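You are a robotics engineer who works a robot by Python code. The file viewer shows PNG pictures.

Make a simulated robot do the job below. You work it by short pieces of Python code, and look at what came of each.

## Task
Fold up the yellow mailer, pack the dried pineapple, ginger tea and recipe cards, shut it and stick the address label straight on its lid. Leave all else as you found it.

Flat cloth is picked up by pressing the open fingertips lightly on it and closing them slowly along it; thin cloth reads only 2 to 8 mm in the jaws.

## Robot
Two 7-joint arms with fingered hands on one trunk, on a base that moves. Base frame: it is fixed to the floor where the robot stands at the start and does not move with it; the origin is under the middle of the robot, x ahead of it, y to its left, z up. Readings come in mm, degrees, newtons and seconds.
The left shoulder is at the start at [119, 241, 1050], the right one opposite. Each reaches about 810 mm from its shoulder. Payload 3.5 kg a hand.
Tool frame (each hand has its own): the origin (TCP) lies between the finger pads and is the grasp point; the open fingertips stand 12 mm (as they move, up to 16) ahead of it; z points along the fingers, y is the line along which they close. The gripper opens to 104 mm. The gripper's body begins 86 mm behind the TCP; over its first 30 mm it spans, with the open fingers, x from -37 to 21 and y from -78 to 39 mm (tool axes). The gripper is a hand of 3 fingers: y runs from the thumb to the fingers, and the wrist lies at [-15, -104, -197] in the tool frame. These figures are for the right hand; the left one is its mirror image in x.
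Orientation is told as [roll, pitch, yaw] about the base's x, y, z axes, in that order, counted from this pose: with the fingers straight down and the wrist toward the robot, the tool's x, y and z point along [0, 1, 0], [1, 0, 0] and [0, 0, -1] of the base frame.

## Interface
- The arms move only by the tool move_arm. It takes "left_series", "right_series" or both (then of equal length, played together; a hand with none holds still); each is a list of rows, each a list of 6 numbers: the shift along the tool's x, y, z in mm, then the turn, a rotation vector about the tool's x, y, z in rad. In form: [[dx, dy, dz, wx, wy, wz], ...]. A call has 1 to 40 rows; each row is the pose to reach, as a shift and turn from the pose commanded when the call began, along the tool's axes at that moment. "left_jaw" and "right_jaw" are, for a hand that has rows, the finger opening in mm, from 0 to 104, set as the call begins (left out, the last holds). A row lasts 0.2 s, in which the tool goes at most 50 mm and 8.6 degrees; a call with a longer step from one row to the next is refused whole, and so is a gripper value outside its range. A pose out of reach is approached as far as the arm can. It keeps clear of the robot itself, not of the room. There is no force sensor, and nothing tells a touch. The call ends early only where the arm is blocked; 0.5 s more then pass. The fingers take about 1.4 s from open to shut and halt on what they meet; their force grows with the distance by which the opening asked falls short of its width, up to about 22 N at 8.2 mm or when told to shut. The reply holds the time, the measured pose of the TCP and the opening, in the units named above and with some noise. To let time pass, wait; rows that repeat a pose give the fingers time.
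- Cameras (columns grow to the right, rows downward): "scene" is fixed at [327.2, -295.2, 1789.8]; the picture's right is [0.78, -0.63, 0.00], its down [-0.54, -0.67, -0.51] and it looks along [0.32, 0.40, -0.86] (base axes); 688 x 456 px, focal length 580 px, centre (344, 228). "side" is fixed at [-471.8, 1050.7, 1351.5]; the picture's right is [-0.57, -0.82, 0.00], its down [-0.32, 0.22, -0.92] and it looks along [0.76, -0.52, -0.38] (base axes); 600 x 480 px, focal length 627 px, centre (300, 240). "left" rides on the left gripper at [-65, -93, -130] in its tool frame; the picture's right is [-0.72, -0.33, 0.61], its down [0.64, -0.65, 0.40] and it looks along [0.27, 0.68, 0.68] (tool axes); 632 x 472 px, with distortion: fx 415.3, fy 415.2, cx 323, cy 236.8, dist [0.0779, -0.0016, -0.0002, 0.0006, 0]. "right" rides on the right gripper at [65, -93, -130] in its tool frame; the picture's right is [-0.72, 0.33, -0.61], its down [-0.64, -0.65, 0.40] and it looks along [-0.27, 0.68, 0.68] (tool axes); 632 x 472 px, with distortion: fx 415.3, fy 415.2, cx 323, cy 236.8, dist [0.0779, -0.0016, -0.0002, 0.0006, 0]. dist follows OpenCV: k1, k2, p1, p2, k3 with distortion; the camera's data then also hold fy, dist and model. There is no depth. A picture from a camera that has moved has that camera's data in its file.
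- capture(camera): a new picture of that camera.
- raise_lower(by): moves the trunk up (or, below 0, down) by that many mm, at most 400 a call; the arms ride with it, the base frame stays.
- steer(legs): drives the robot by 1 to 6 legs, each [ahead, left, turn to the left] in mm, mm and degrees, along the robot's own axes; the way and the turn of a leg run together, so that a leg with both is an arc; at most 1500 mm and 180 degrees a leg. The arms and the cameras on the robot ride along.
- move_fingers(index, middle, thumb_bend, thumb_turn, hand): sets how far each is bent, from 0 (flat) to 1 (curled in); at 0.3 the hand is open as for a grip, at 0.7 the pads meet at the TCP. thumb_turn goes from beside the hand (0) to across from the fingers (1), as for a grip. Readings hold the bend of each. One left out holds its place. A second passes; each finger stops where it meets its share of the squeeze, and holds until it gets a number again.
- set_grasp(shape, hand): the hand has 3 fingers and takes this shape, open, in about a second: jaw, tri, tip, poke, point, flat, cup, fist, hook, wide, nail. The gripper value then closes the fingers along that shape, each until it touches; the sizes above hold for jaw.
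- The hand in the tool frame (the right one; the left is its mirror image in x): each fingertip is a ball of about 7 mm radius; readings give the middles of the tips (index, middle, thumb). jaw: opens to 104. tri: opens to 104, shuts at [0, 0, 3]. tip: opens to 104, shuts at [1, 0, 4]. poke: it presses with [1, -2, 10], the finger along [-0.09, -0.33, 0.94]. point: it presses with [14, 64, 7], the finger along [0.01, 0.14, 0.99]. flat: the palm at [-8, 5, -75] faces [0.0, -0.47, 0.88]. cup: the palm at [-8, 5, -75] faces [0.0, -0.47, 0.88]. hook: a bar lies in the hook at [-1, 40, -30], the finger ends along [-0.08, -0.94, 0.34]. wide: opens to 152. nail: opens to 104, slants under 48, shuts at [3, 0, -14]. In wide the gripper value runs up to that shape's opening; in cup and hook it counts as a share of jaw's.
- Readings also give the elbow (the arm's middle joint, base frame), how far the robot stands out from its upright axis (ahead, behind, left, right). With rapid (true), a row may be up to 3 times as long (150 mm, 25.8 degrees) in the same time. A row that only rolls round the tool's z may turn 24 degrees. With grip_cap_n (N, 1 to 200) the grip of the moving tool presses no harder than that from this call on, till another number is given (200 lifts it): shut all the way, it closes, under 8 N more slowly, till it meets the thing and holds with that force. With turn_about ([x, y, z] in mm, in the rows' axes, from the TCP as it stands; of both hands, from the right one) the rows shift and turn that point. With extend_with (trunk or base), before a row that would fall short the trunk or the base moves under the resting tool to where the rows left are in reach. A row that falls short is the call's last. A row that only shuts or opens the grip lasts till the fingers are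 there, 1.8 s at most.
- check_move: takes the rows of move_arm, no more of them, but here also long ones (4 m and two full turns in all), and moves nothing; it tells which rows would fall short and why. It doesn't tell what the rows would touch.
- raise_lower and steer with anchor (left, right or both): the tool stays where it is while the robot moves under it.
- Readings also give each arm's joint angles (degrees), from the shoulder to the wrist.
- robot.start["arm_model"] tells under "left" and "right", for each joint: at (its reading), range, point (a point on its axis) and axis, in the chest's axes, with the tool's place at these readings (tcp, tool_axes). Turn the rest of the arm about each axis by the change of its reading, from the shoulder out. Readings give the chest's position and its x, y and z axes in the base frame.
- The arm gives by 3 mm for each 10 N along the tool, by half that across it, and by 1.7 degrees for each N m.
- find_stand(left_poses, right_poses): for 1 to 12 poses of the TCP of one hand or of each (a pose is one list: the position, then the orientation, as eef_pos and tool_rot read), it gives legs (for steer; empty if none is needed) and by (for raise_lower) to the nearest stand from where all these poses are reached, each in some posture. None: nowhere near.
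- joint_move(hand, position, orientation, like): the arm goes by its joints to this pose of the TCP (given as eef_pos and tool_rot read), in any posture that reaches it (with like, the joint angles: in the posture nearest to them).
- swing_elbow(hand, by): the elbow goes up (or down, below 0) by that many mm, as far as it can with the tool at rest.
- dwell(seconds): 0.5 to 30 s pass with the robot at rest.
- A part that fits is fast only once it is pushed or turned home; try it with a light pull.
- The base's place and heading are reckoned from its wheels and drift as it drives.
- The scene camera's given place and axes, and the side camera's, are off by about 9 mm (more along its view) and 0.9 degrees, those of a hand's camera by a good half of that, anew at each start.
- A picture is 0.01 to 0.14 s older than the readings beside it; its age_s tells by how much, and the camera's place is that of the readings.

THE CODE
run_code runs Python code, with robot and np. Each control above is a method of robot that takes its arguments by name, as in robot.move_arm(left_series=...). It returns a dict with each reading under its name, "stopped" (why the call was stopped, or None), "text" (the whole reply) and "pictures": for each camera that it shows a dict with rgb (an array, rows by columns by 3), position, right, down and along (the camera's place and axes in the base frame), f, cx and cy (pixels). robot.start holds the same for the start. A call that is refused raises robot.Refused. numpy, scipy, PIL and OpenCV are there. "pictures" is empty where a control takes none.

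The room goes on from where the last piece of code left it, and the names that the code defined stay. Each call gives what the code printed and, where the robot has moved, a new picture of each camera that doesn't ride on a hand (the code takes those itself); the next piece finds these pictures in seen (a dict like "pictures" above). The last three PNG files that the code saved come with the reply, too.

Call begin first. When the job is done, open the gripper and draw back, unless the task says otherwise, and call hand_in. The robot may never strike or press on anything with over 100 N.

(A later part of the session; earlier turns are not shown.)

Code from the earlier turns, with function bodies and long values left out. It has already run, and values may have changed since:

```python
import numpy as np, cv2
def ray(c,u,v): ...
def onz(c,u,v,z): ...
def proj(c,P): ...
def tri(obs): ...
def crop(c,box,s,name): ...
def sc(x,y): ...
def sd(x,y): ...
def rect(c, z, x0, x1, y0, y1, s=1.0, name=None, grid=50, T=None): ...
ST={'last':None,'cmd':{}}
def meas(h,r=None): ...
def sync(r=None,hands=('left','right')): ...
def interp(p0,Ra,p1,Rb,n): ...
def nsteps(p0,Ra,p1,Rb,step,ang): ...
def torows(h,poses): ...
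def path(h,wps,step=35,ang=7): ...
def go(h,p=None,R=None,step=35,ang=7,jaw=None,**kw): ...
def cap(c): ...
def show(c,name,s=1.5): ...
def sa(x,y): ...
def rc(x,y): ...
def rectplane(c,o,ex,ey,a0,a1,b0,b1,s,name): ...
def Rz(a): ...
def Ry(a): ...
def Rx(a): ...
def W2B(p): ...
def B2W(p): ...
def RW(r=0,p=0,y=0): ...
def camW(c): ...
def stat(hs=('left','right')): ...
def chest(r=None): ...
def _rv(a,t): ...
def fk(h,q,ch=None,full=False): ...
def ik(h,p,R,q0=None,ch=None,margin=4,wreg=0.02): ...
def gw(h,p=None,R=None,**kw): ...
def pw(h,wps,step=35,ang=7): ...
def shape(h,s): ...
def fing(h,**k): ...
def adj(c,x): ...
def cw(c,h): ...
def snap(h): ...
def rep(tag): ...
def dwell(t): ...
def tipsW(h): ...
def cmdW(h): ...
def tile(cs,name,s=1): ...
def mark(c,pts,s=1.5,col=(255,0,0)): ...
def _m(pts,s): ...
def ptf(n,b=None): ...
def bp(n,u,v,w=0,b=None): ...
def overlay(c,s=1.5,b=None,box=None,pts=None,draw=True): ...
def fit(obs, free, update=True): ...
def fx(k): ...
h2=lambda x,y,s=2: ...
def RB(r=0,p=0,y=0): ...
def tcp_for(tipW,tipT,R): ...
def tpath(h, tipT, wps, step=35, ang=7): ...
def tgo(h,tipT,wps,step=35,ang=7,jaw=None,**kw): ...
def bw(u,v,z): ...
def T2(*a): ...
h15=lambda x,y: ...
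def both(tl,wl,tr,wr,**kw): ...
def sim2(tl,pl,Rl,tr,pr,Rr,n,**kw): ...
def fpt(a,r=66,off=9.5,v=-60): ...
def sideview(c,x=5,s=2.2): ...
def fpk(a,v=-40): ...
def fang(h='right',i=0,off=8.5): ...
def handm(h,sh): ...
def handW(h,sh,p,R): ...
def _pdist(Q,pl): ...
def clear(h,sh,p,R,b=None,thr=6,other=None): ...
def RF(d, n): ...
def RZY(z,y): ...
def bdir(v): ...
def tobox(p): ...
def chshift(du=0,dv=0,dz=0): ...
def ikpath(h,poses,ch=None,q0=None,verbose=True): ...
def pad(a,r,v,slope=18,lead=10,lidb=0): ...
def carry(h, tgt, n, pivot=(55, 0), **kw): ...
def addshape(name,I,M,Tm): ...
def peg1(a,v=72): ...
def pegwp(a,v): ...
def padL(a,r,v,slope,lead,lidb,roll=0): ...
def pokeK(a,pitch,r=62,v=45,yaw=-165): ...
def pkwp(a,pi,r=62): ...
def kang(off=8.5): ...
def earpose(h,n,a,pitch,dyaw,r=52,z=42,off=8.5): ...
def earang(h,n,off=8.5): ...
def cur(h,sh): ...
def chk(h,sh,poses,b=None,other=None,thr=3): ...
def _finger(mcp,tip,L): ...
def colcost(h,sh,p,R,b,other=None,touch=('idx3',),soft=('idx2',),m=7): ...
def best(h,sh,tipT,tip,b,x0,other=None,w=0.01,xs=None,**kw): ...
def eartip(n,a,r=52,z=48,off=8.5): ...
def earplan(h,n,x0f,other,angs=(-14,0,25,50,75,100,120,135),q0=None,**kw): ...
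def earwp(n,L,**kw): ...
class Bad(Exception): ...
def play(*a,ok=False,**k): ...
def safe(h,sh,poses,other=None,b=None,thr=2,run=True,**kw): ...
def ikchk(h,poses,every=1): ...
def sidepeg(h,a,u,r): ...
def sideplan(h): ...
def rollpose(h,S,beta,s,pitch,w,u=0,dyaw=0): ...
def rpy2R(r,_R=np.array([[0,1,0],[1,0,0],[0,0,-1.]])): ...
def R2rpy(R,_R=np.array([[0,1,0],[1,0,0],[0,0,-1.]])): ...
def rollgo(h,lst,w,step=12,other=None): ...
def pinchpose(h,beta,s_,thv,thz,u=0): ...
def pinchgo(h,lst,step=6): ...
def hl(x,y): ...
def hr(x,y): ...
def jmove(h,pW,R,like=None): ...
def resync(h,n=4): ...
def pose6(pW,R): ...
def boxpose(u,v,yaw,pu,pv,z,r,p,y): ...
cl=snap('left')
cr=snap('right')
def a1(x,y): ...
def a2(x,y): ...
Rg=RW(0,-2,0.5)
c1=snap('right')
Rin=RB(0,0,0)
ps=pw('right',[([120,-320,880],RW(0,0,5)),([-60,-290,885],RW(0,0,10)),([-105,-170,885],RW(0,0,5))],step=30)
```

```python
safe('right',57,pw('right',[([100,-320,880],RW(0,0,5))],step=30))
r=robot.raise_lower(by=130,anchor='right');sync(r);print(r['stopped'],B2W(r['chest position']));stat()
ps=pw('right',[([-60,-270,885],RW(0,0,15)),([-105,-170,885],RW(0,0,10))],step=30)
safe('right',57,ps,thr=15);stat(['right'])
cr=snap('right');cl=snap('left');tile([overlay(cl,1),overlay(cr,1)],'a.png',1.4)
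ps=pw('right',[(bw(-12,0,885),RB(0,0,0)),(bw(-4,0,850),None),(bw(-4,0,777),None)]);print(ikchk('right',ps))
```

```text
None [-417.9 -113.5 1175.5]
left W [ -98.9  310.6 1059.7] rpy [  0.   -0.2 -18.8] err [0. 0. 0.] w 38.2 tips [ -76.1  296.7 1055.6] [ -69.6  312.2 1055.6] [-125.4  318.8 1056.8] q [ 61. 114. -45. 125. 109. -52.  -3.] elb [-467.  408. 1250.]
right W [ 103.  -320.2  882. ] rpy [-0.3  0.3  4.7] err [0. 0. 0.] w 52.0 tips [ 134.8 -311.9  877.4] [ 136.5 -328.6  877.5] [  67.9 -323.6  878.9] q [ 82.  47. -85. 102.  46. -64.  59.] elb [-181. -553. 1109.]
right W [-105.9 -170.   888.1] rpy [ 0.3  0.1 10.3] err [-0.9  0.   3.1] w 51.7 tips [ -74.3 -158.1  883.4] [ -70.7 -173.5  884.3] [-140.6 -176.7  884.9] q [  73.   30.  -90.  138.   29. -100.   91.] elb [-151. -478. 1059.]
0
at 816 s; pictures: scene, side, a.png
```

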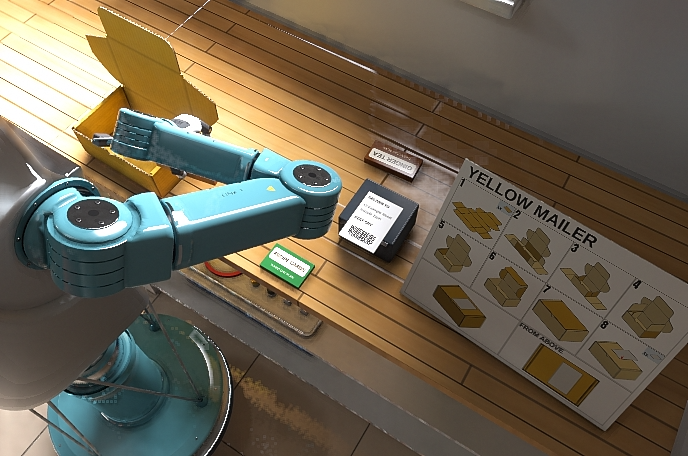

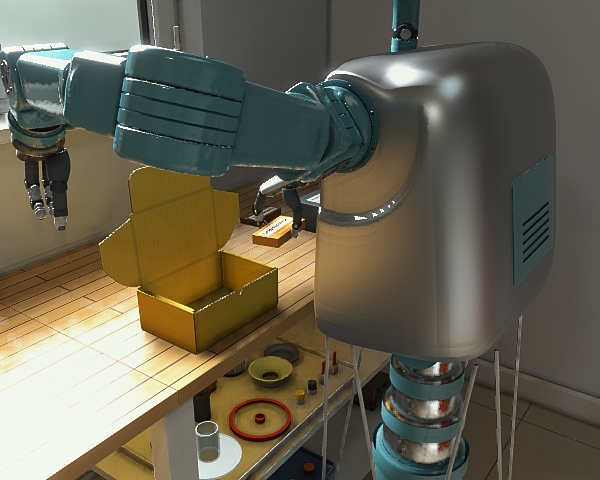

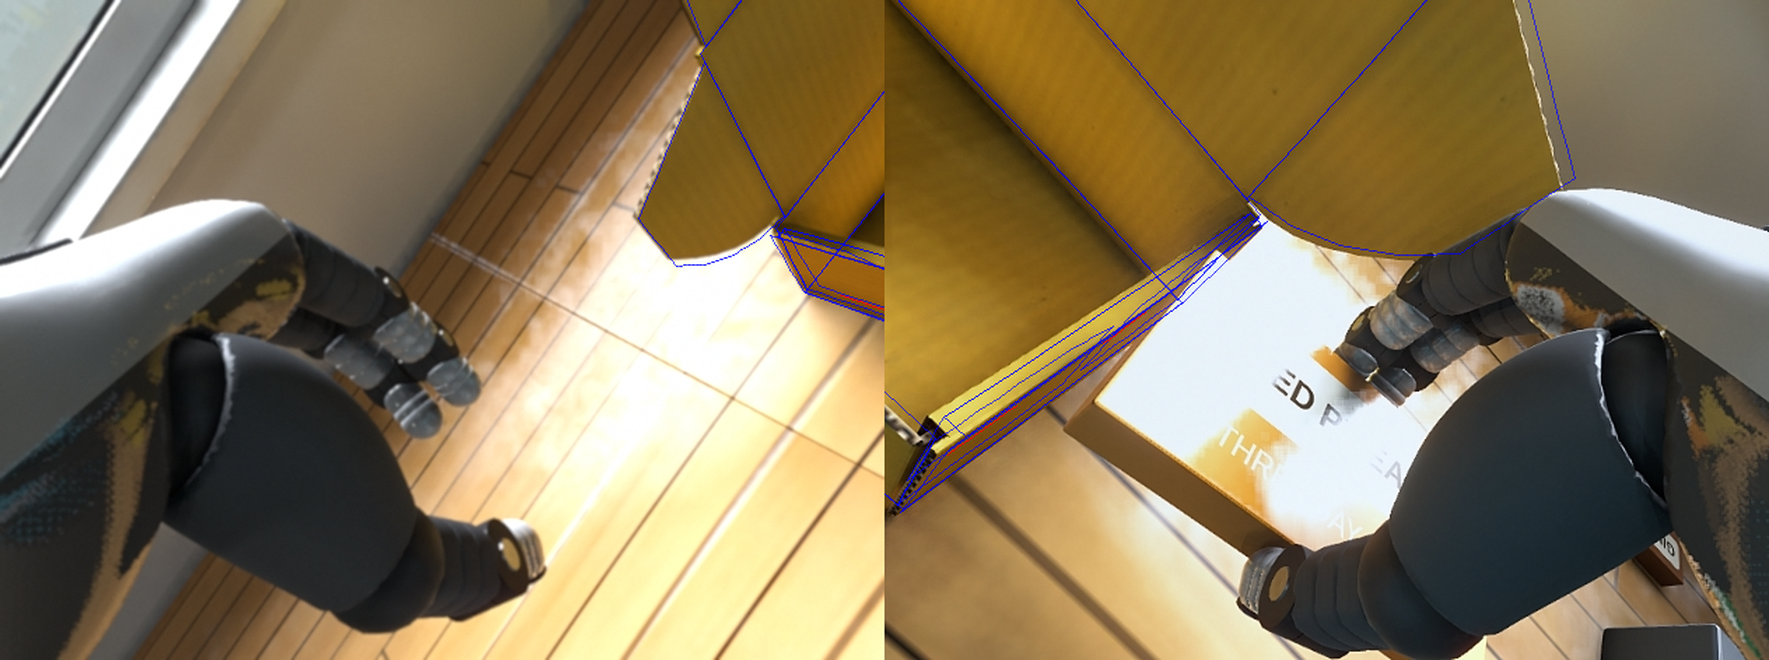

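```python
safe('right',57,pw('right',[(bw(-14,0,885),RB(0,0,0)),(bw(-4,2,850),None,15),(bw(-3,2,790),None,15)]),thr=5);stat(['right'])
c1=snap('right')
e_=B2W(meas('right')[0])-cmdW('right')
play(right=pw('right',[(bw(-3,2,775-e_[2]),None,4)]));stat(['right'])
play(right=[ST['cmd']['right']]*4,rj=66);stat(['right'])
safe('right',66,pw('right',[(bw(-4,2,810),None,8),(bw(-10,2,860),None,15),(bw(-16,-50,890),None,20)]),thr=3)
cr=snap('right');tile([overlay(c1,1),overlay(cr,1)],'a.png',1.4)
```

```text
right W [-90.5  11.3 791.6] rpy [0.1 0.1 0.5] err [-2.5 -0.7  1.6] w 51.7 tips [-57.9  17.7 788.1] [-57.4   0.9 787.9] [-125.8   10.5  788.4] q [ 61.  -8. -94.  92.  16. -98.  97.] elb [-166. -282.  997.]
right W [-90.5  12.9 777.5] rpy [0.2 0.1 0.5] err [-2.5  0.9  4.1] w 51.8 tips [-57.9  19.4 774. ] [-57.3   2.6 773.8] [-125.8   12.1  774.3] q [ 57.  -8. -93.  90.  12. -96.  94.] elb [-175. -283.  980.]
right W [-89.7  11.7 777.2] rpy [0.2 0.1 0.5] err [-1.7 -0.3  3.8] w 65.1 tips [-50.   17.9 772.6] [-49.1   0.9 773.2] [-129.9   10.7  773.9] q [ 57.  -8. -93.  89.  12. -96.  94.] elb [-175. -283.  980.]
at 825 s; pictures: scene, side, a.png
```

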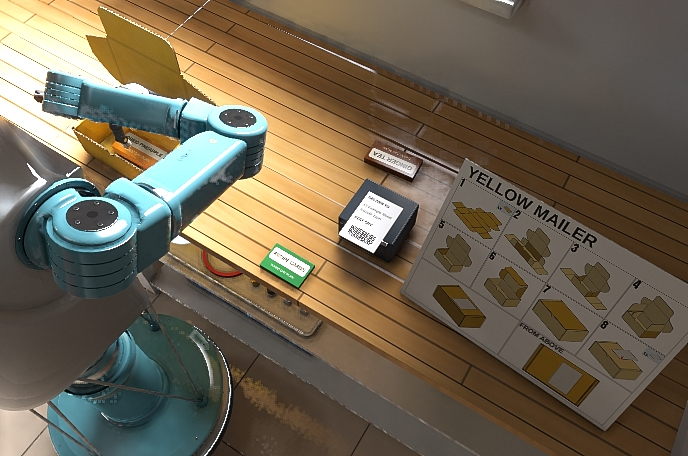

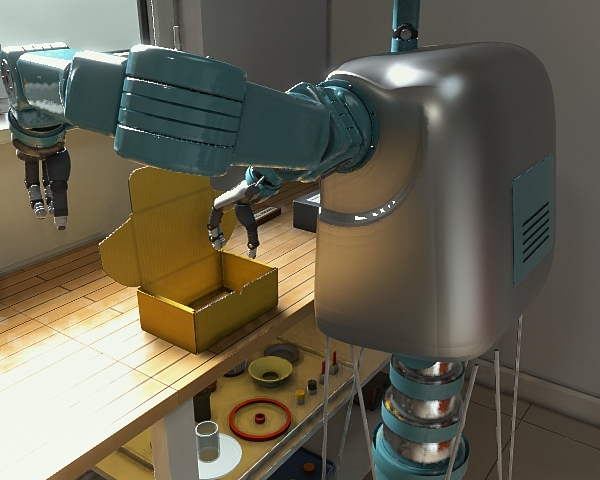

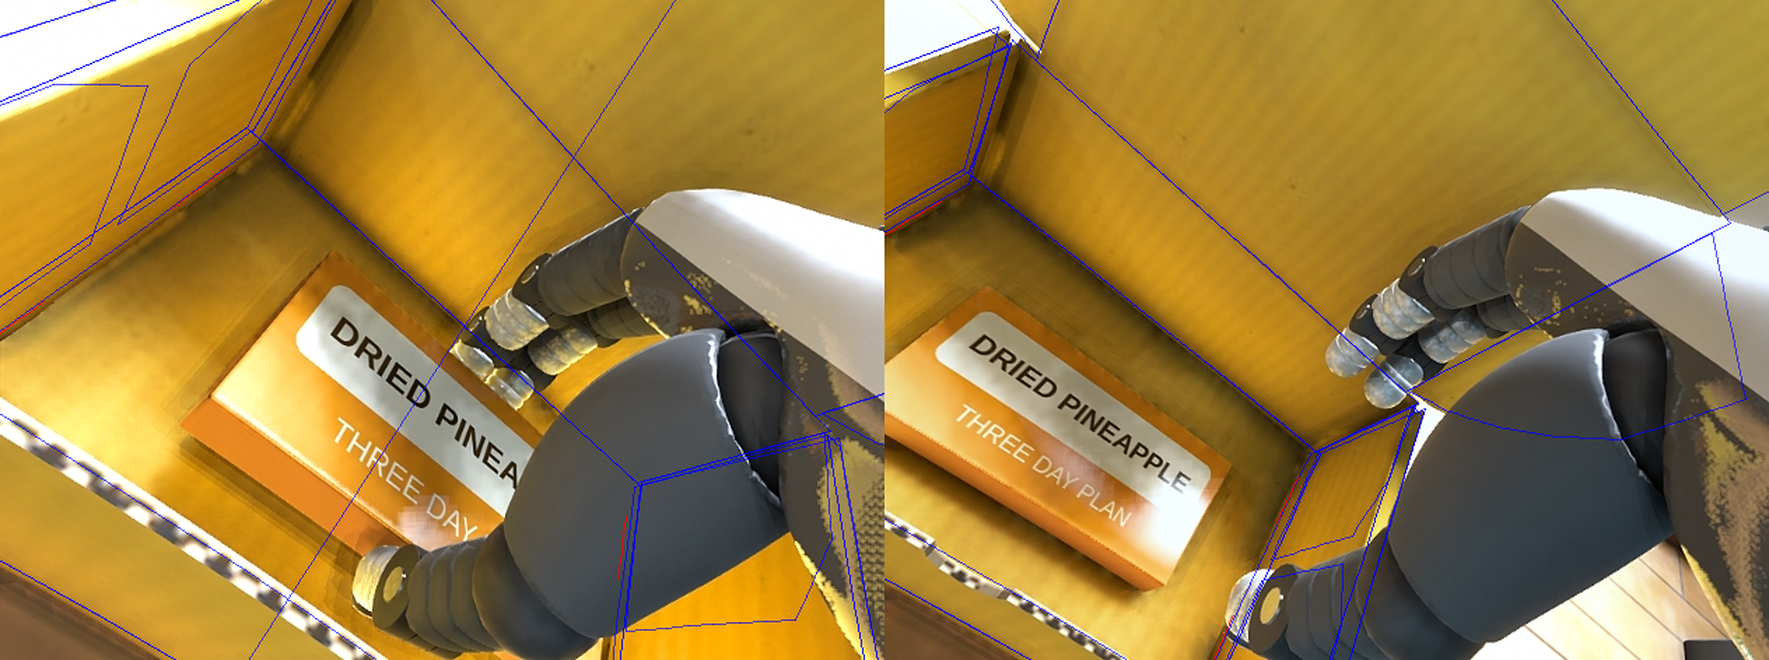

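```python
print([tobox(onz(cr,*hr(*p),783)).round() for p in [(988,288),(1232,462),(1163,585)]])
ps=pw('right',[([-105,-170,890],RW(0,0,10)),([-60,-270,890],RW(0,0,15)),([100,-350,900],RW(0,0,5)),([150,-520,905],RW(0,0,4))],step=30)
safe('right',66,ps,thr=12,rj=80);c1=snap('right');stat(['right'])
safe('right',80,pw('right',[([183,-500,870],None),([183,-495,830],None)]));c2=snap('right');stat(['right'])
tile([c1,c2],'a.png',1.5)
```

```text
[array([20., 61., 21.]), array([ 23., -61.,  21.]), array([-35., -62.,  21.])]
right W [ 148.3 -520.4  904.4] rpy [0.4 0.1 4.5] err [-1.7 -0.4 -0.6] w 79.1 tips [ 193.6 -511.4  900.9] [ 195.4 -528.3  900.3] [ 100.5 -524.   901.4] q [ 90.  60. -91.  77.  77. -45.  18.] elb [-226. -598. 1149.]
right W [ 182.  -495.2  830.7] rpy [0.2 0.3 4.4] err [-1.  -0.2  0.7] w 79.1 tips [ 227.3 -486.3  827. ] [ 229.1 -503.2  826.5] [ 134.1 -498.6  827.9] q [ 83.  48. -93.  62.  77. -36.  16.] elb [-185. -556. 1113.]
at 831 s; pictures: scene, side, a.png
```

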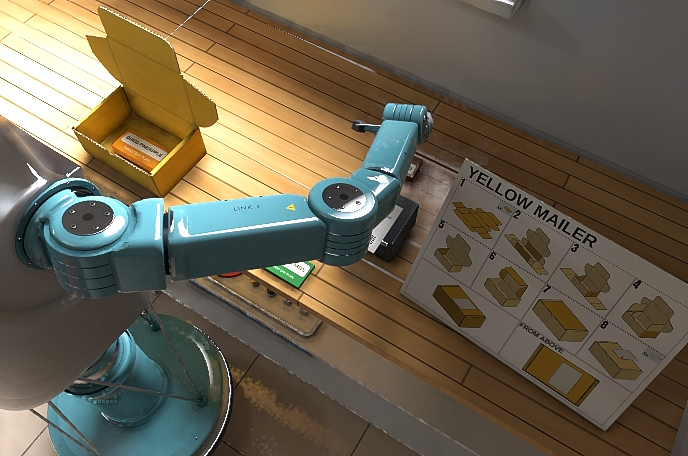

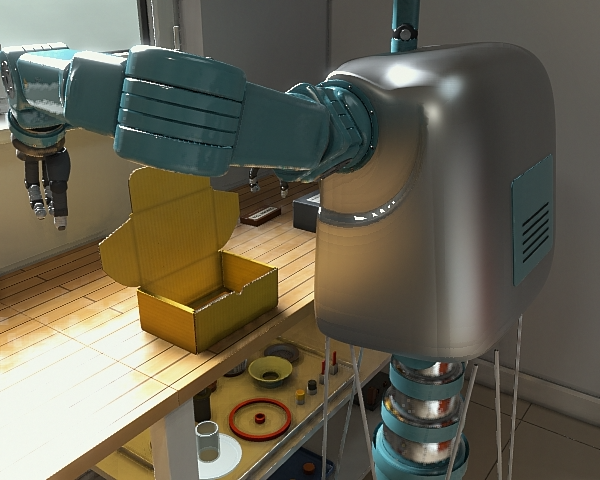

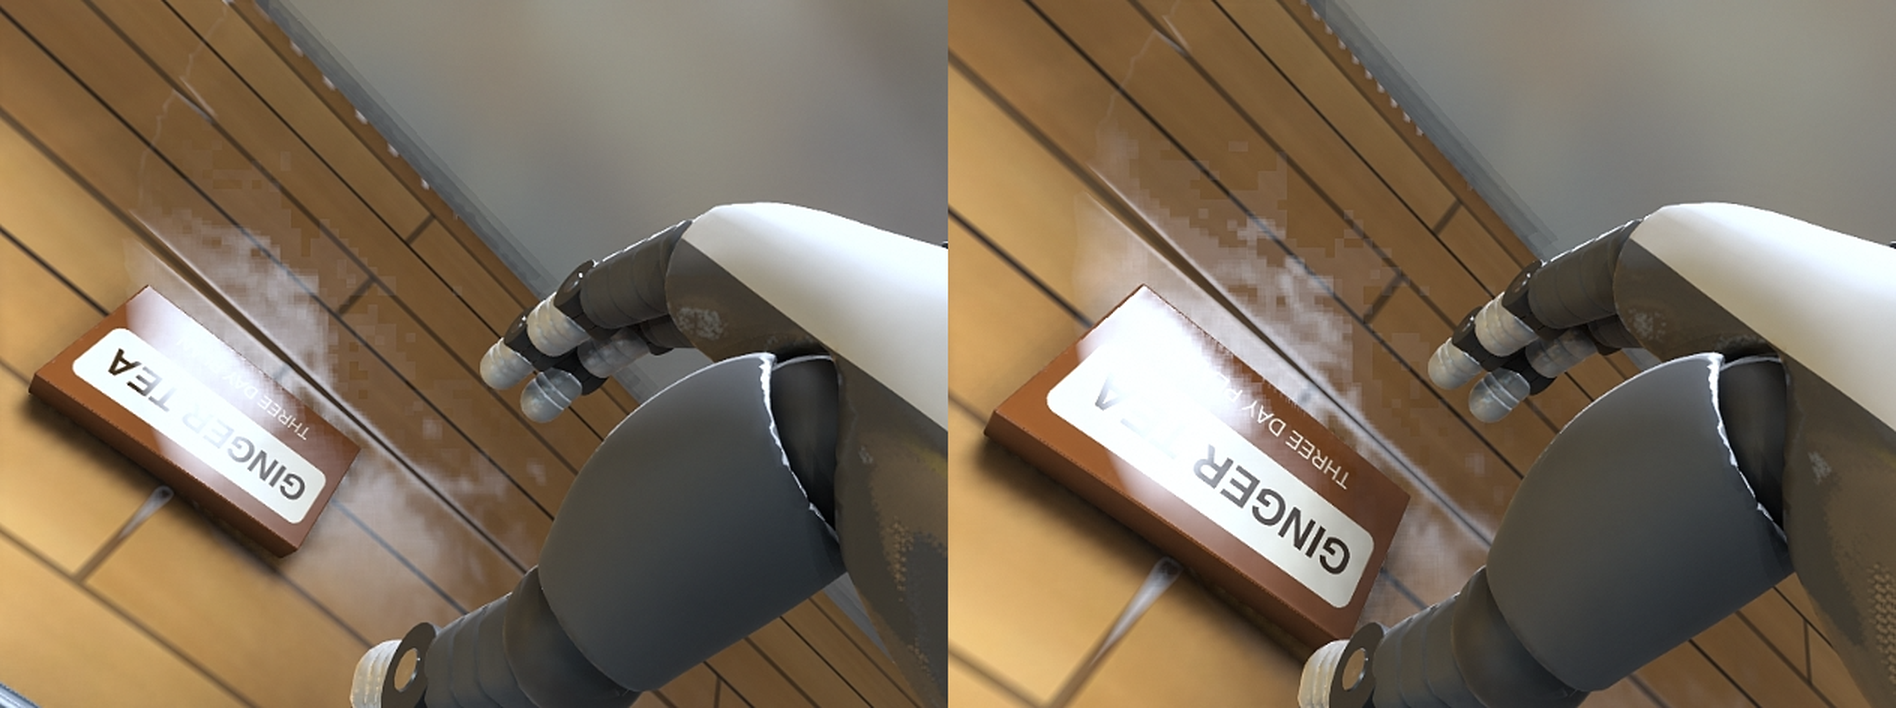

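```python
for p1,p2 in [((149,284),(1144,284)),((360,448),(1410,494)),((35,373),(993,411)),((28,393),(985,435))]:
    P,e=tri([(c1,*a1(*p1)),(c2,*a2(*p2))]);print(P.round(1),e)
Q=np.array([onz(c1,*a1(*p),777) for p in [(149,284),(360,448),(298,549),(35,373)]]);print(Q.round(1))
Q2=np.array([onz(c2,*a2(*p),777) for p in [(1144,284),(1410,494),(993,411)]]);print(Q2.round(1))
ctr=Q.mean(0);d=(Q[0]-Q[1]+Q[3]-Q[2]);yw=np.degrees(np.arctan2(-d[0],d[1]));print(ctr,yw)
Rg=RW(0,0,yw-.4);g=ctr+[1,2.5,0]
safe('right',80,pw('right',[([g[0],g[1],825],Rg),([g[0],g[1],785],None,12),([g[0],g[1],773],None,5)]));stat(['right'])
play(right=[ST['cmd']['right']]*5,rj=38,grip_cap_n=10);stat(['right'])
play(right=pw('right',[([g[0],g[1],790],None,6),([g[0],g[1]+20,860],None,20)]));stat(['right'])
c1=snap('right');show(c1,'a.png',1.4)
```

```text
[ 203.6 -401.2  781.1] [0.4, 0.4]
[ 213.4 -513.3  778.8] [0.4, 0.4]
[ 146.4 -406.6  788.7] [0.1, 0.1]
[ 148.1 -406.1  766.4] [0.4, 0.4]
[[ 206.4 -399.9  777. ]
 [ 214.1 -513.7  777. ]
 [ 159.8 -518.3  777. ]
 [ 150.7 -403.9  777. ]]
[[ 206.  -400.6  777. ]
 [ 215.1 -514.   777. ]
 [ 150.4 -404.6  777. ]]
[ 182.7 -458.9  777. ] 4.235751210794007
  8 {'table': ('mid3', 1)}
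right W [ 182.5 -455.2  773.9] rpy [0.2 0.1 3.9] err [-1.3  1.3  0.9] w 79.1 tips [ 227.8 -446.7  770.3] [ 229.5 -463.6  769.9] [ 134.6 -458.2  770.9] q [ 77.  41. -93.  58.  69. -32.  25.] elb [-171. -529. 1083.]
right W [ 182.4 -455.4  774.2] rpy [0.2 0.1 3.9] err [-1.3  1.1  1.2] w 50.7 tips [ 214.7 -447.6  770.7] [ 215.6 -464.3  769.4] [ 149.9 -457.5  770.8] q [ 77.  41. -93.  58.  69. -32.  25.] elb [-171. -529. 1083.]
right W [ 183.4 -436.4  859.9] rpy [0.1 0.  3.9] err [-0.4  0.1 -0.1] w 50.7 tips [ 215.6 -428.7  856.4] [ 216.5 -445.3  855.2] [ 150.8 -438.5  856.4] q [ 86.  46. -92.  71.  67. -43.  32.] elb [-178. -549. 1124.]
at 837 s; pictures: scene, side, a.png
```

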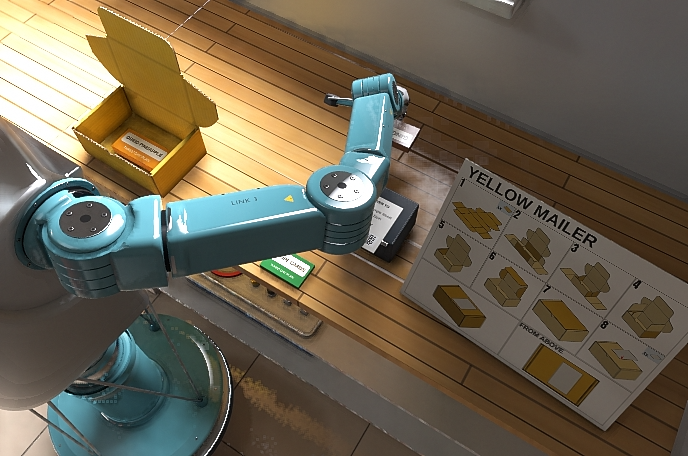

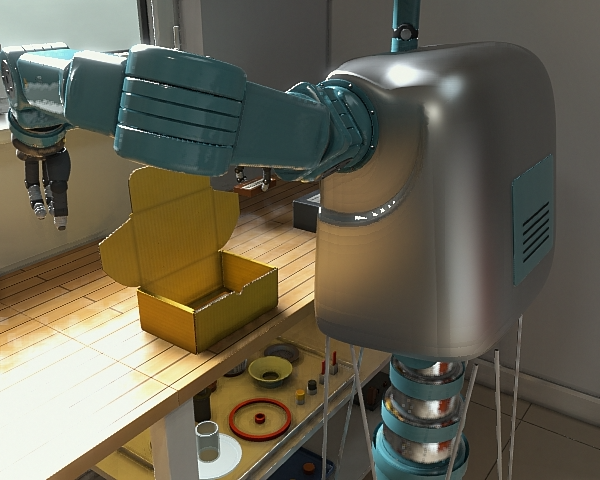

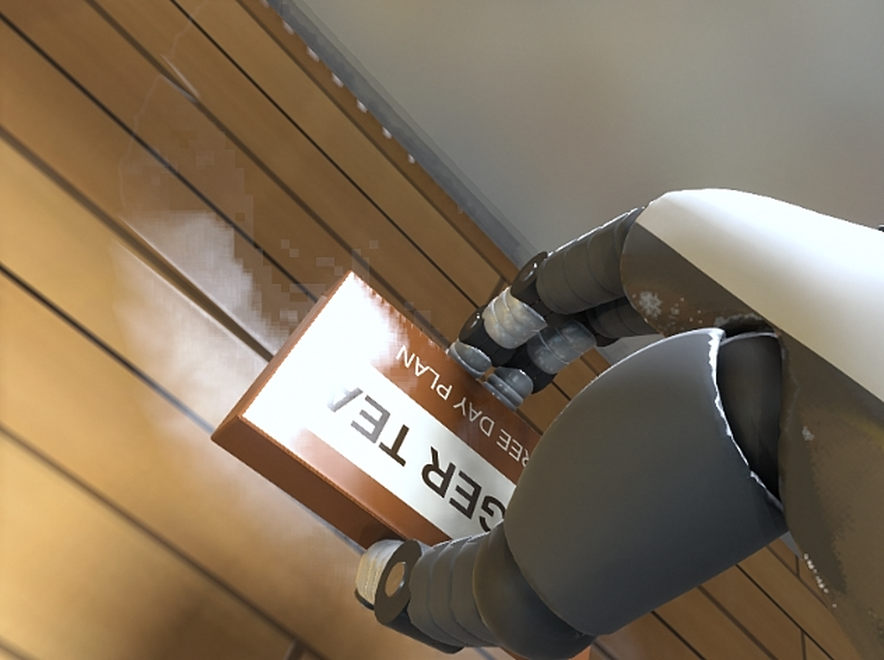

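```python
ps=pw('right',[([110,-330,885],RW(0,0,5)),([-60,-270,885],RW(0,0,15)),([-105,-170,885],RW(0,0,10))],step=30)
safe('right',55,ps,thr=12)
safe('right',55,pw('right',[(bw(-14,0,885),RB(0,0,0)),(bw(-5,2,850),None,15),(bw(-4,2,806),None,12)]),thr=5);stat(['right'])
for z_ in (800,797,795.5):
    play(right=pw('right',[(bw(-4,2,z_),None,4)]));stat(['right'])
    if meas('right')[0][2]-z_>3.2: break
c1=snap('right')
play(right=[ST['cmd']['right']]*4,rj=66)
safe('right',66,pw('right',[(bw(-5,2,820),None,8),(bw(-10,2,860),None,15),(bw(-16,-50,890),None,20)]),thr=3)
cr=snap('right');tile([overlay(c1,1,draw=False),overlay(cr,1)],'a.png',1.4)
```

```text
right W [-92.6  10.1 808.4] rpy [ 0.  -0.1  0.3] err [-3.6 -1.9  2.4] w 50.3 tips [-59.9  15.8 805. ] [-59.8  -1.6 804.6] [-125.8   11.2  805.3] q [ 66.  -8. -96.  94.  21. -99. 100.] elb [-154. -279. 1014.]
right W [-90.4  11.1 802.4] rpy [ 0.  -0.1  0.3] err [-1.4 -0.9  2.4] w 50.3 tips [-57.7  16.8 799. ] [-57.6  -0.6 798.6] [-123.6   12.1  799.3] q [ 62.  -8. -94.  93.  17. -99.  97.] elb [-164. -282. 1002.]
right W [-90.6  11.2 799. ] rpy [ 0.  -0.1  0.3] err [-1.6 -0.8  2. ] w 50.3 tips [-57.9  16.8 795.6] [-57.8  -0.6 795.2] [-122.8   11.1  796.9] q [ 62.  -8. -94.  92.  17. -99.  97.] elb [-166. -279.  999.]
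right W [-90.6  11.7 797.9] rpy [ 0.  -0.2  0.3] err [-1.6 -0.3  2.4] w 50.3 tips [-57.9  17.4 794.5] [-57.8  -0.  794.1] [-122.8   11.6  795.8] q [ 62.  -8. -94.  92.  17. -98.  97.] elb [-166. -282. 1000.]
at 850 s; pictures: scene, side, a.png
```

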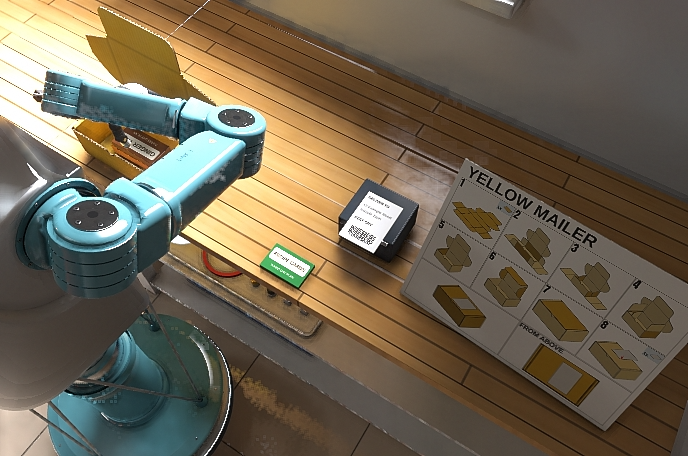

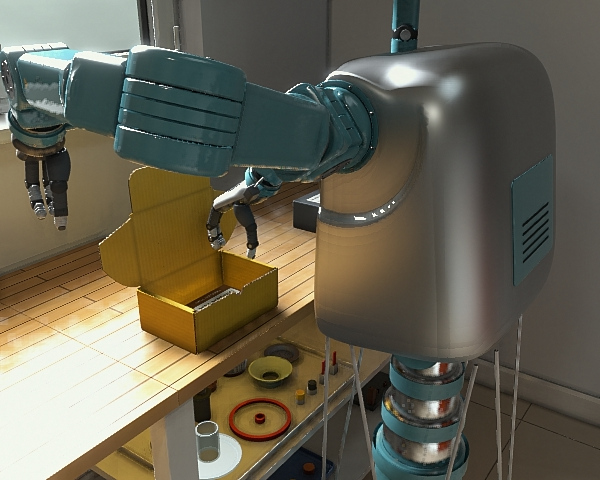

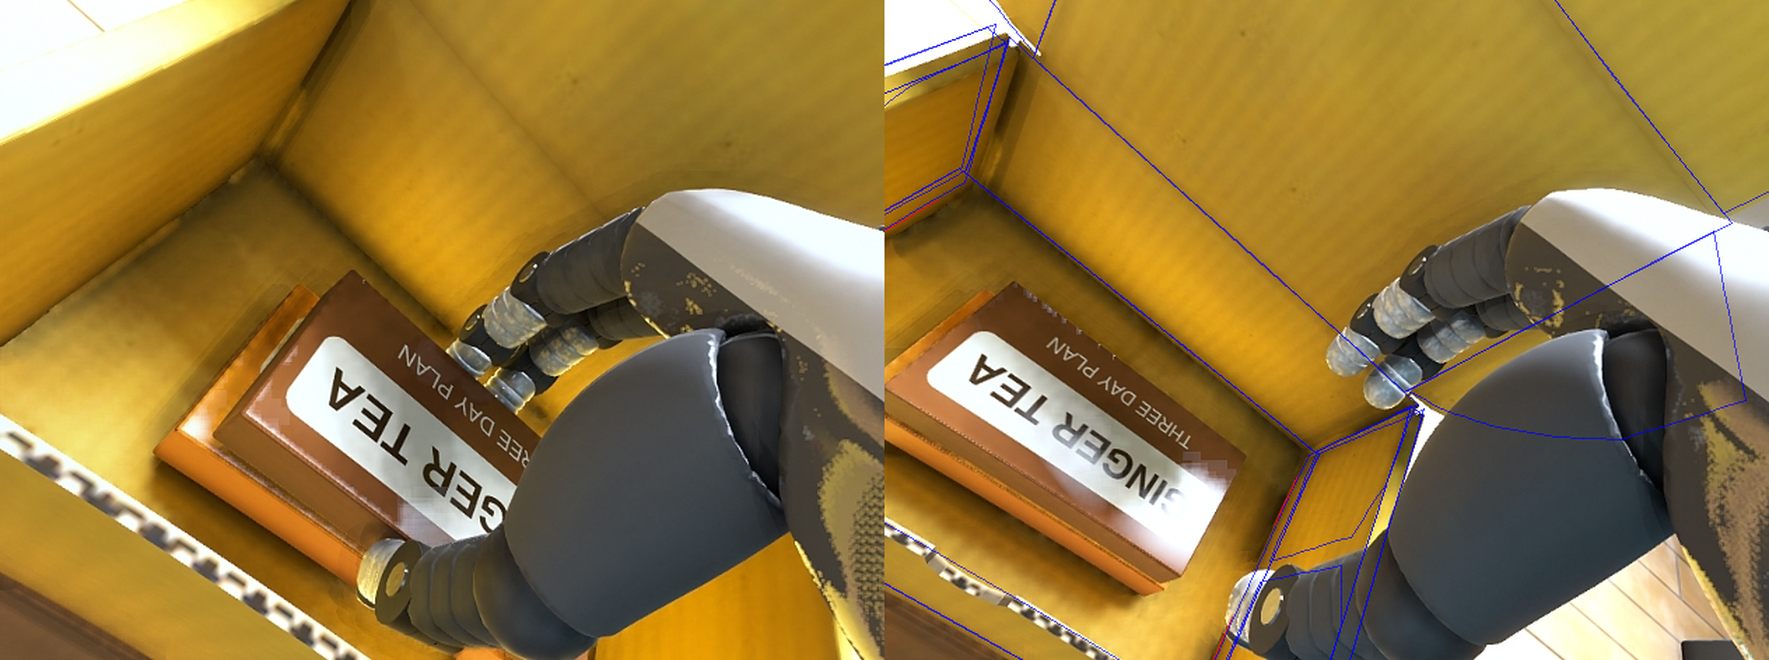

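```python
safe('right',66,pw('right',[([-105,-170,895],RW(0,0,10)),([-70,-290,900],RW(0,0,10))],step=30),thr=12,rj=85)
r=robot.steer(legs=[[-112,120,0]]);sync(r);print(r['stopped'],r['robot x, y, heading'],B2W([*r['robot x, y, heading'][:2],0]))
stat()
c0=snap('right');cl=snap('left')
safe('right',85,pw('right',[([-165,-300,880],RW(0,0,5)),([-160,-440,850],RW(0,0,0))],step=30),thr=12);c1=snap('right');stat(['right'])
tile([overlay(c0,1),overlay(cl,1),c1],'a.png',1.5)
```

```text
None [9.5, 428.6, 18.4] [-585.9    9.4    0. ]
left W [-213.5  429.8 1060.5] rpy [  0.1  -0.4 -18.8] err [0. 0. 0.] w 38.2 tips [-190.8  415.9 1056.5] [-184.2  431.4 1056.5] [-240.   437.9 1057.5] q [ 60. 114. -46. 125. 109. -51.  -3.] elb [-584.  531. 1257.]
right W [-183.5 -170.1  901.4] rpy [ 0.2  0.2 10.1] err [0. 0. 0.] w 82.7 tips [-135.8 -155.2  896.9] [-133.1 -172.9  897.8] [-232.2 -178.3  899. ] q [ 83.  59. -93. 142.  36. -77.  79.] elb [-340. -477. 1128.]
  9 {'printer': 21}
right W [-159.  -439.6  849.7] rpy [-0.   0.1 -0. ] err [ 1.   0.4 -0.3] w 82.7 tips [-109.4 -433.3  845.3] [-109.8 -451.3  846.2] [-208.4 -439.2  847.2] q [ 74.  93. -92. 116.  52. -34.  44.] elb [-502. -535. 1169.]
at 857 s; pictures: scene, side, a.png
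```

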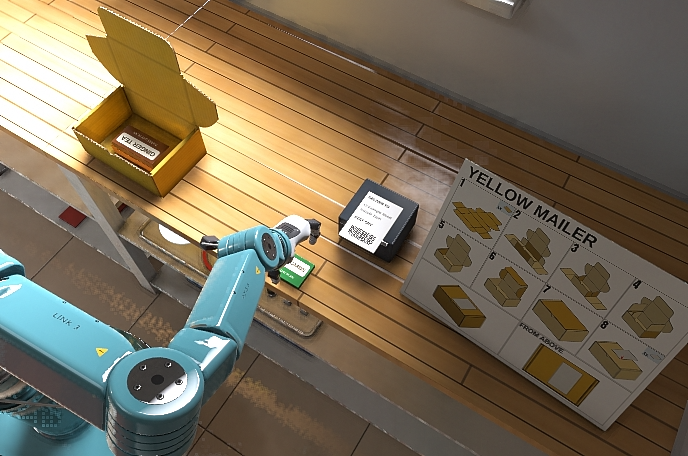

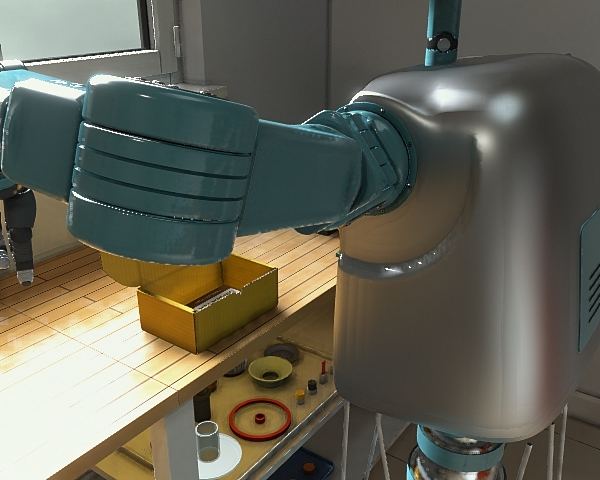

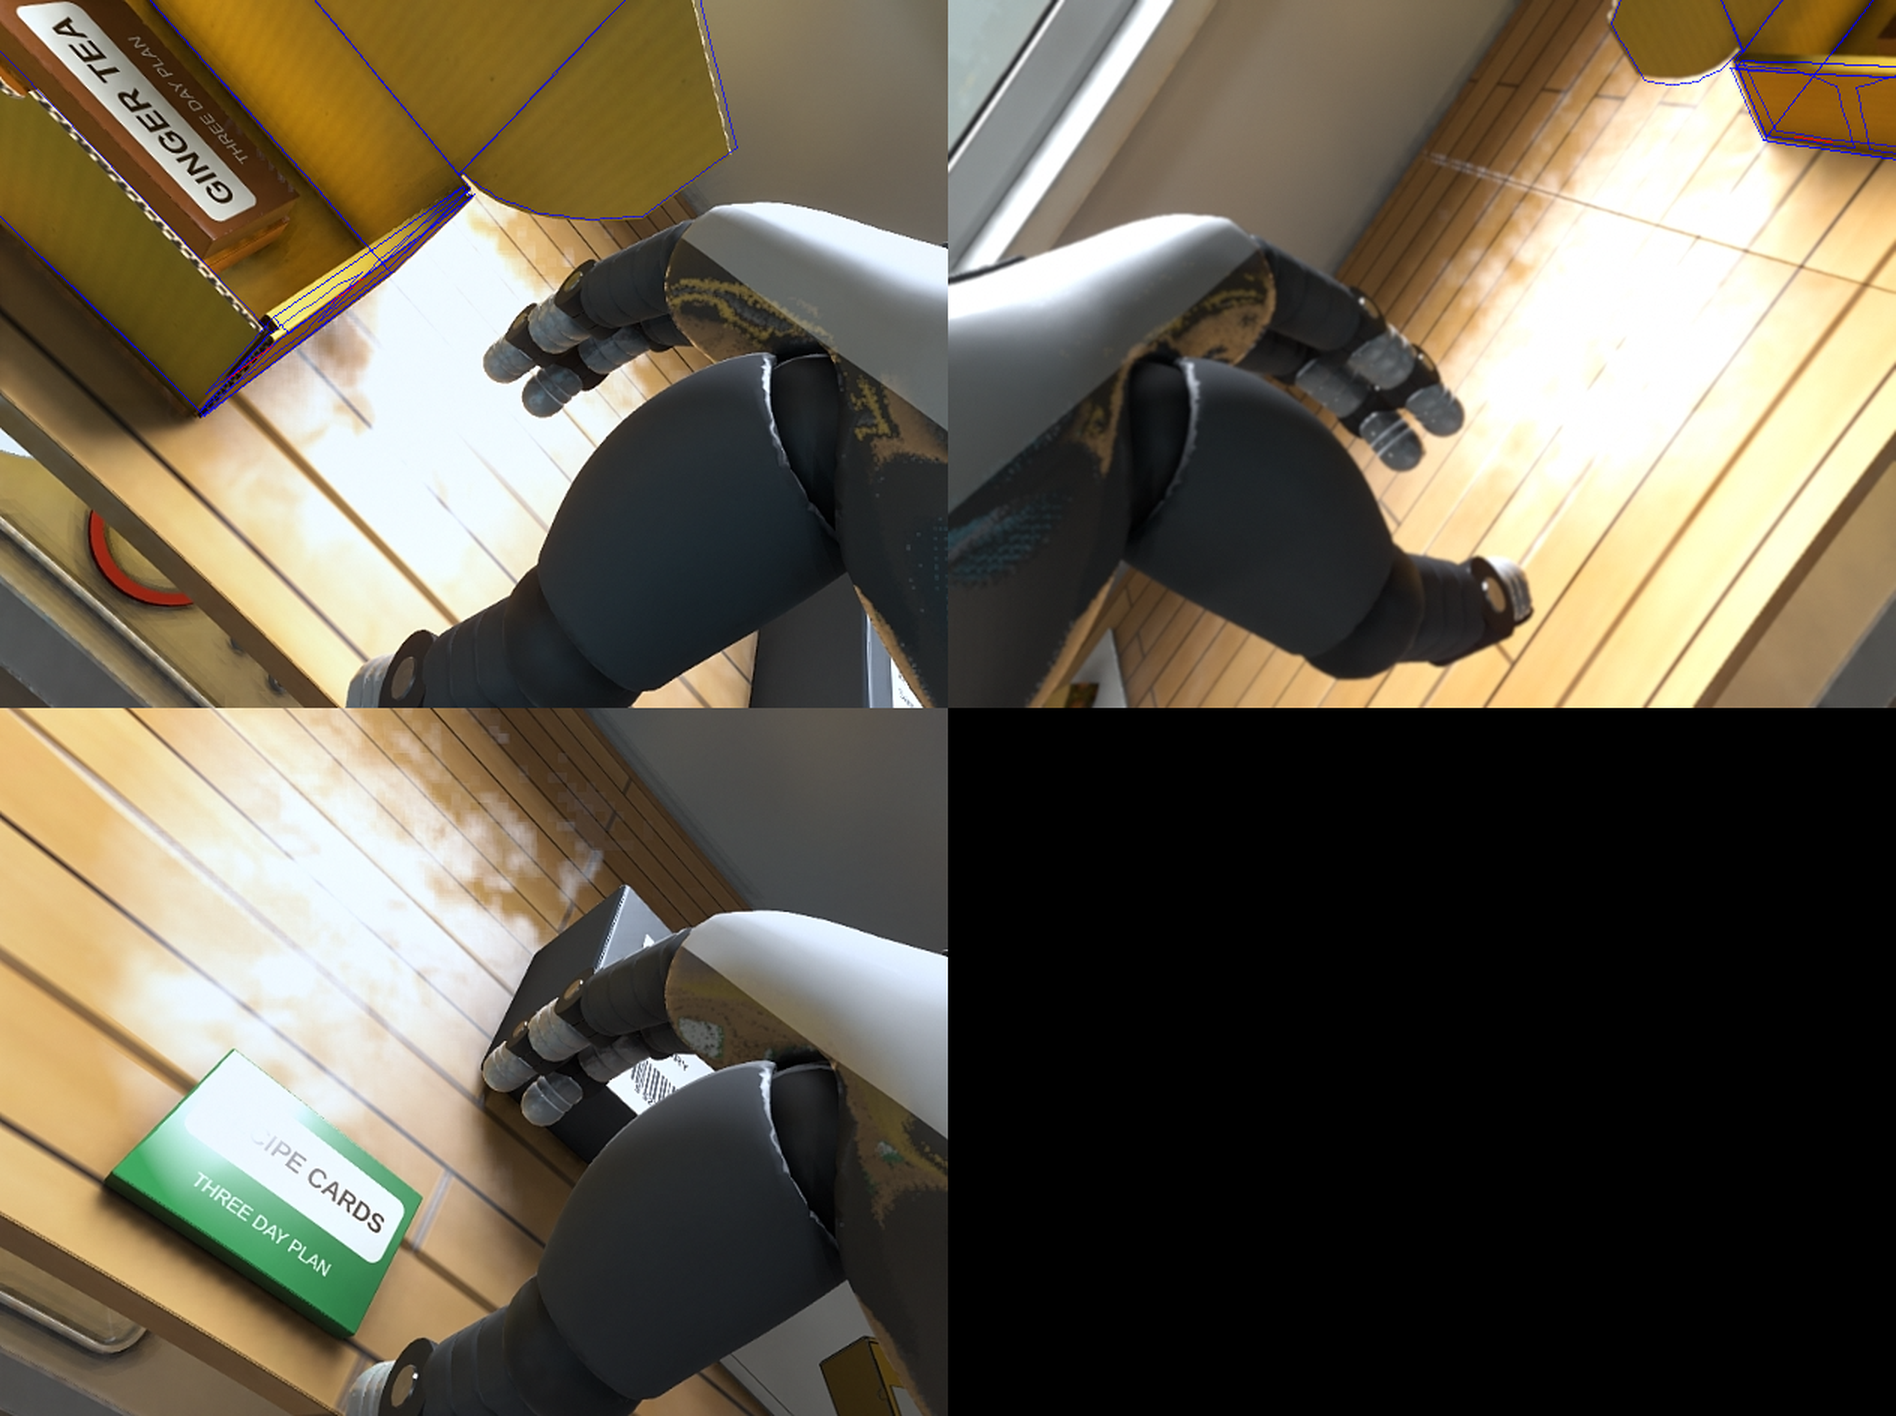

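```python
Q=np.array([onz(c1,*a1(x,y-708),773) for x,y in [(234,1049),(423,1196),(356,1331),(106,1178)]]);print(Q.round(1))
ctr=Q.mean(0);d=(Q[0]-Q[1]+Q[3]-Q[2]);yw=np.degrees(np.arctan2(-d[0],d[1]));print(ctr,yw)
r=robot.swing_elbow(hand='right',by=-80);ST['last']=r;stat(['right'])
Rg=RW(0,0,yw);g=ctr+[0,2.5,0]
safe('right',80,pw('right',[([g[0],g[1],825],Rg),([g[0],g[1],785],None,12),([g[0],g[1],773.3],None,5)]),rj=80);stat(['right'])
play(right=[ST['cmd']['right']]*5,rj=40,grip_cap_n=8);stat(['right'])
play(right=pw('right',[([g[0],g[1],790],None,6),([g[0],g[1]+20,850],None,20)]));stat(['right'])
c1=snap('right');show(c1,'a.png',1.4)
```

```text
[[-121.8 -366.9  773. ]
 [-121.6 -456.6  773. ]
 [-177.1 -456.6  773. ]
 [-180.3 -366.5  773. ]]
[-150.2 -411.7  773. ] 1.071064778435273
right W [-158.6 -441.   852.7] rpy [0.1 0.  0.1] err [ 1.4 -1.   2.7] w 82.7 tips [-109.  -434.6  848.4] [-109.4 -452.6  849.3] [-210.7 -441.6  849.8] q [ 106.   94. -121.  116.   53.  -36.   40.] elb [-510. -538. 1154.]
  0 {'printer': 20}
  8 {'table': ('mid3', 1)}
right W [-149.6 -411.9  774.4] rpy [0. 0. 1.] err [ 0.6 -2.7  1.1] w 80.5 tips [-103.4 -404.6  770.6] [-102.7 -422.2  770.6] [-197.8 -413.6  772.3] q [  94.   82. -126.  111.   28.  -28.   69.] elb [-446. -531. 1146.]
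right W [-149.6 -411.9  774.2] rpy [-0.1  0.   1. ] err [ 0.6 -2.7  0.9] w 52.3 tips [-118.2 -405.7  770. ] [-117.  -422.   770.3] [-186.3 -412.3  770.7] q [  94.   82. -126.  111.   28.  -28.   69.] elb [-446. -531. 1146.]
right W [-150.3 -390.1  850. ] rpy [-0.1  0.   1. ] err [-0.1 -0.9  0. ] w 51.9 tips [-118.9 -383.9  845.8] [-117.6 -400.1  846.1] [-187.  -390.5  846.5] q [ 103.   89. -119.  122.   45.  -41.   53.] elb [-478. -536. 1156.]
at 865 s; pictures: scene, side, a.png
```

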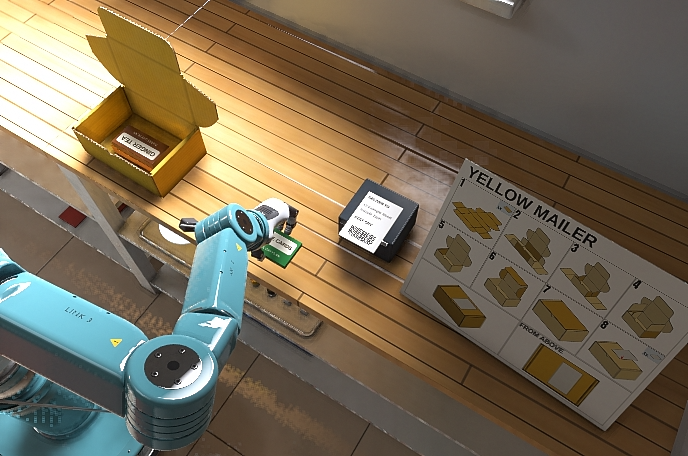

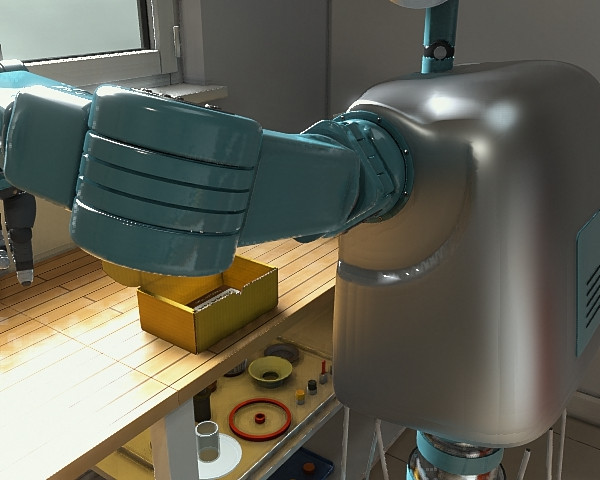

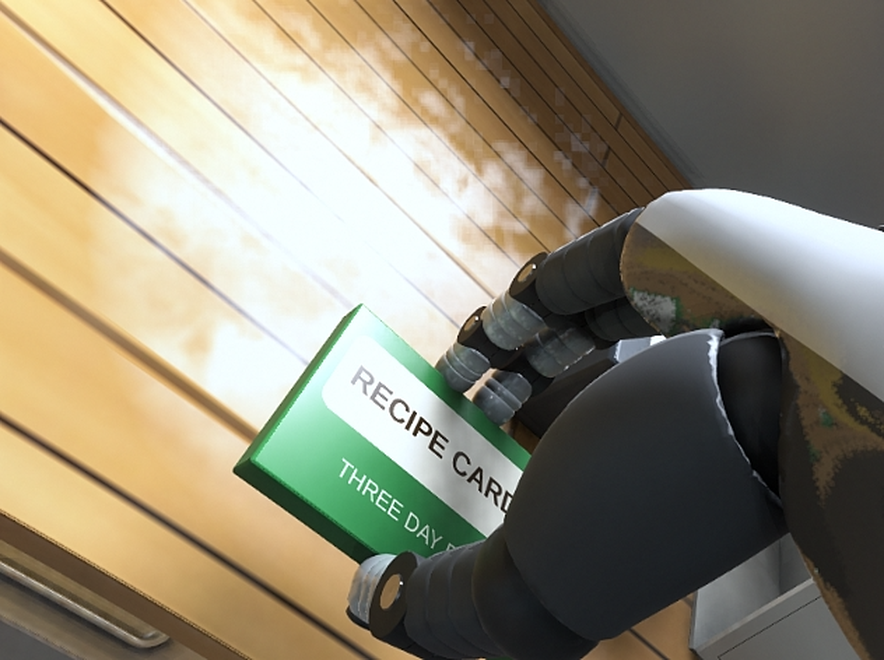

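```python
safe('right',56,pw('right',[([-130,-250,885],RW(0,0,5)),([-110,-150,885],RW(0,0,3)),(bw(-14,0,885),RB(0,0,0)),(bw(-6,1,850),None,15),(bw(-5,1,824),None,10)],step=30),thr=5);stat(['right'])
e0=meas('right')[0][2]-824
for z_ in (818,815.5,813.5,812):
    play(right=pw('right',[(bw(-5,1,z_),None,4)]));stat(['right'])
    if meas('right')[0][2]-z_>e0+1.8: break
c1=snap('right')
play(right=[ST['cmd']['right']]*4,rj=68)
safe('right',68,pw('right',[(bw(-6,1,835),None,8),(bw(-10,2,865),None,15),(bw(-25,-50,895),None,20)]),thr=3,grip_cap_n=200)
cr=snap('right');tile([overlay(c1,1,draw=False),overlay(cr,1)],'a.png',1.4)
```

```text
right W [-90.3   9.5 825.9] rpy [ 0.  -0.3  0.5] err [-0.3 -1.5  1.9] w 51.8 tips [-58.8  15.5 821.9] [-59.3  -0.8 821.3] [-127.2    9.   822.1] q [  90.   12. -108.  101.   39.  -77.  102.] elb [-215. -269. 1112.]
right W [-90.    8.1 817.6] rpy [ 0.  -0.3 -0.1] err [-0.  -2.9 -0.4] w 51.8 tips [-58.5  13.8 813.6] [-59.1  -2.5 813. ] [-126.9    8.   813.8] q [  90.   12. -109.  100.   38.  -76.  103.] elb [-217. -271. 1110.]
right W [-89.6   8.  815.4] rpy [ 0.  -0.3 -0.1] err [ 0.4 -3.  -0.1] w 51.8 tips [-58.1  13.6 811.4] [-58.7  -2.7 810.8] [-126.5    7.9  811.6] q [  89.   12. -109.  100.   38.  -76.  103.] elb [-218. -268. 1103.]
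right W [-89.4   9.5 815. ] rpy [ 0.  -0.3 -0.1] err [ 0.6 -1.5  1.5] w 51.8 tips [-57.9  15.2 811. ] [-58.5  -1.1 810.4] [-126.3    9.4  811.2] q [  89.   12. -109.   99.   38.  -76.  103.] elb [-217. -271. 1107.]
right W [-89.8   8.4 814.4] rpy [ 0.  -0.3 -0.1] err [ 0.2 -2.6  2.4] w 51.7 tips [-59.5  14.3 810.5] [-58.5  -2.9 810.3] [-126.7    8.2  810.6] q [  89.   12. -109.   99.   38.  -76.  103.] elb [-217. -271. 1107.]
at 877 s; pictures: scene, side, a.png
```

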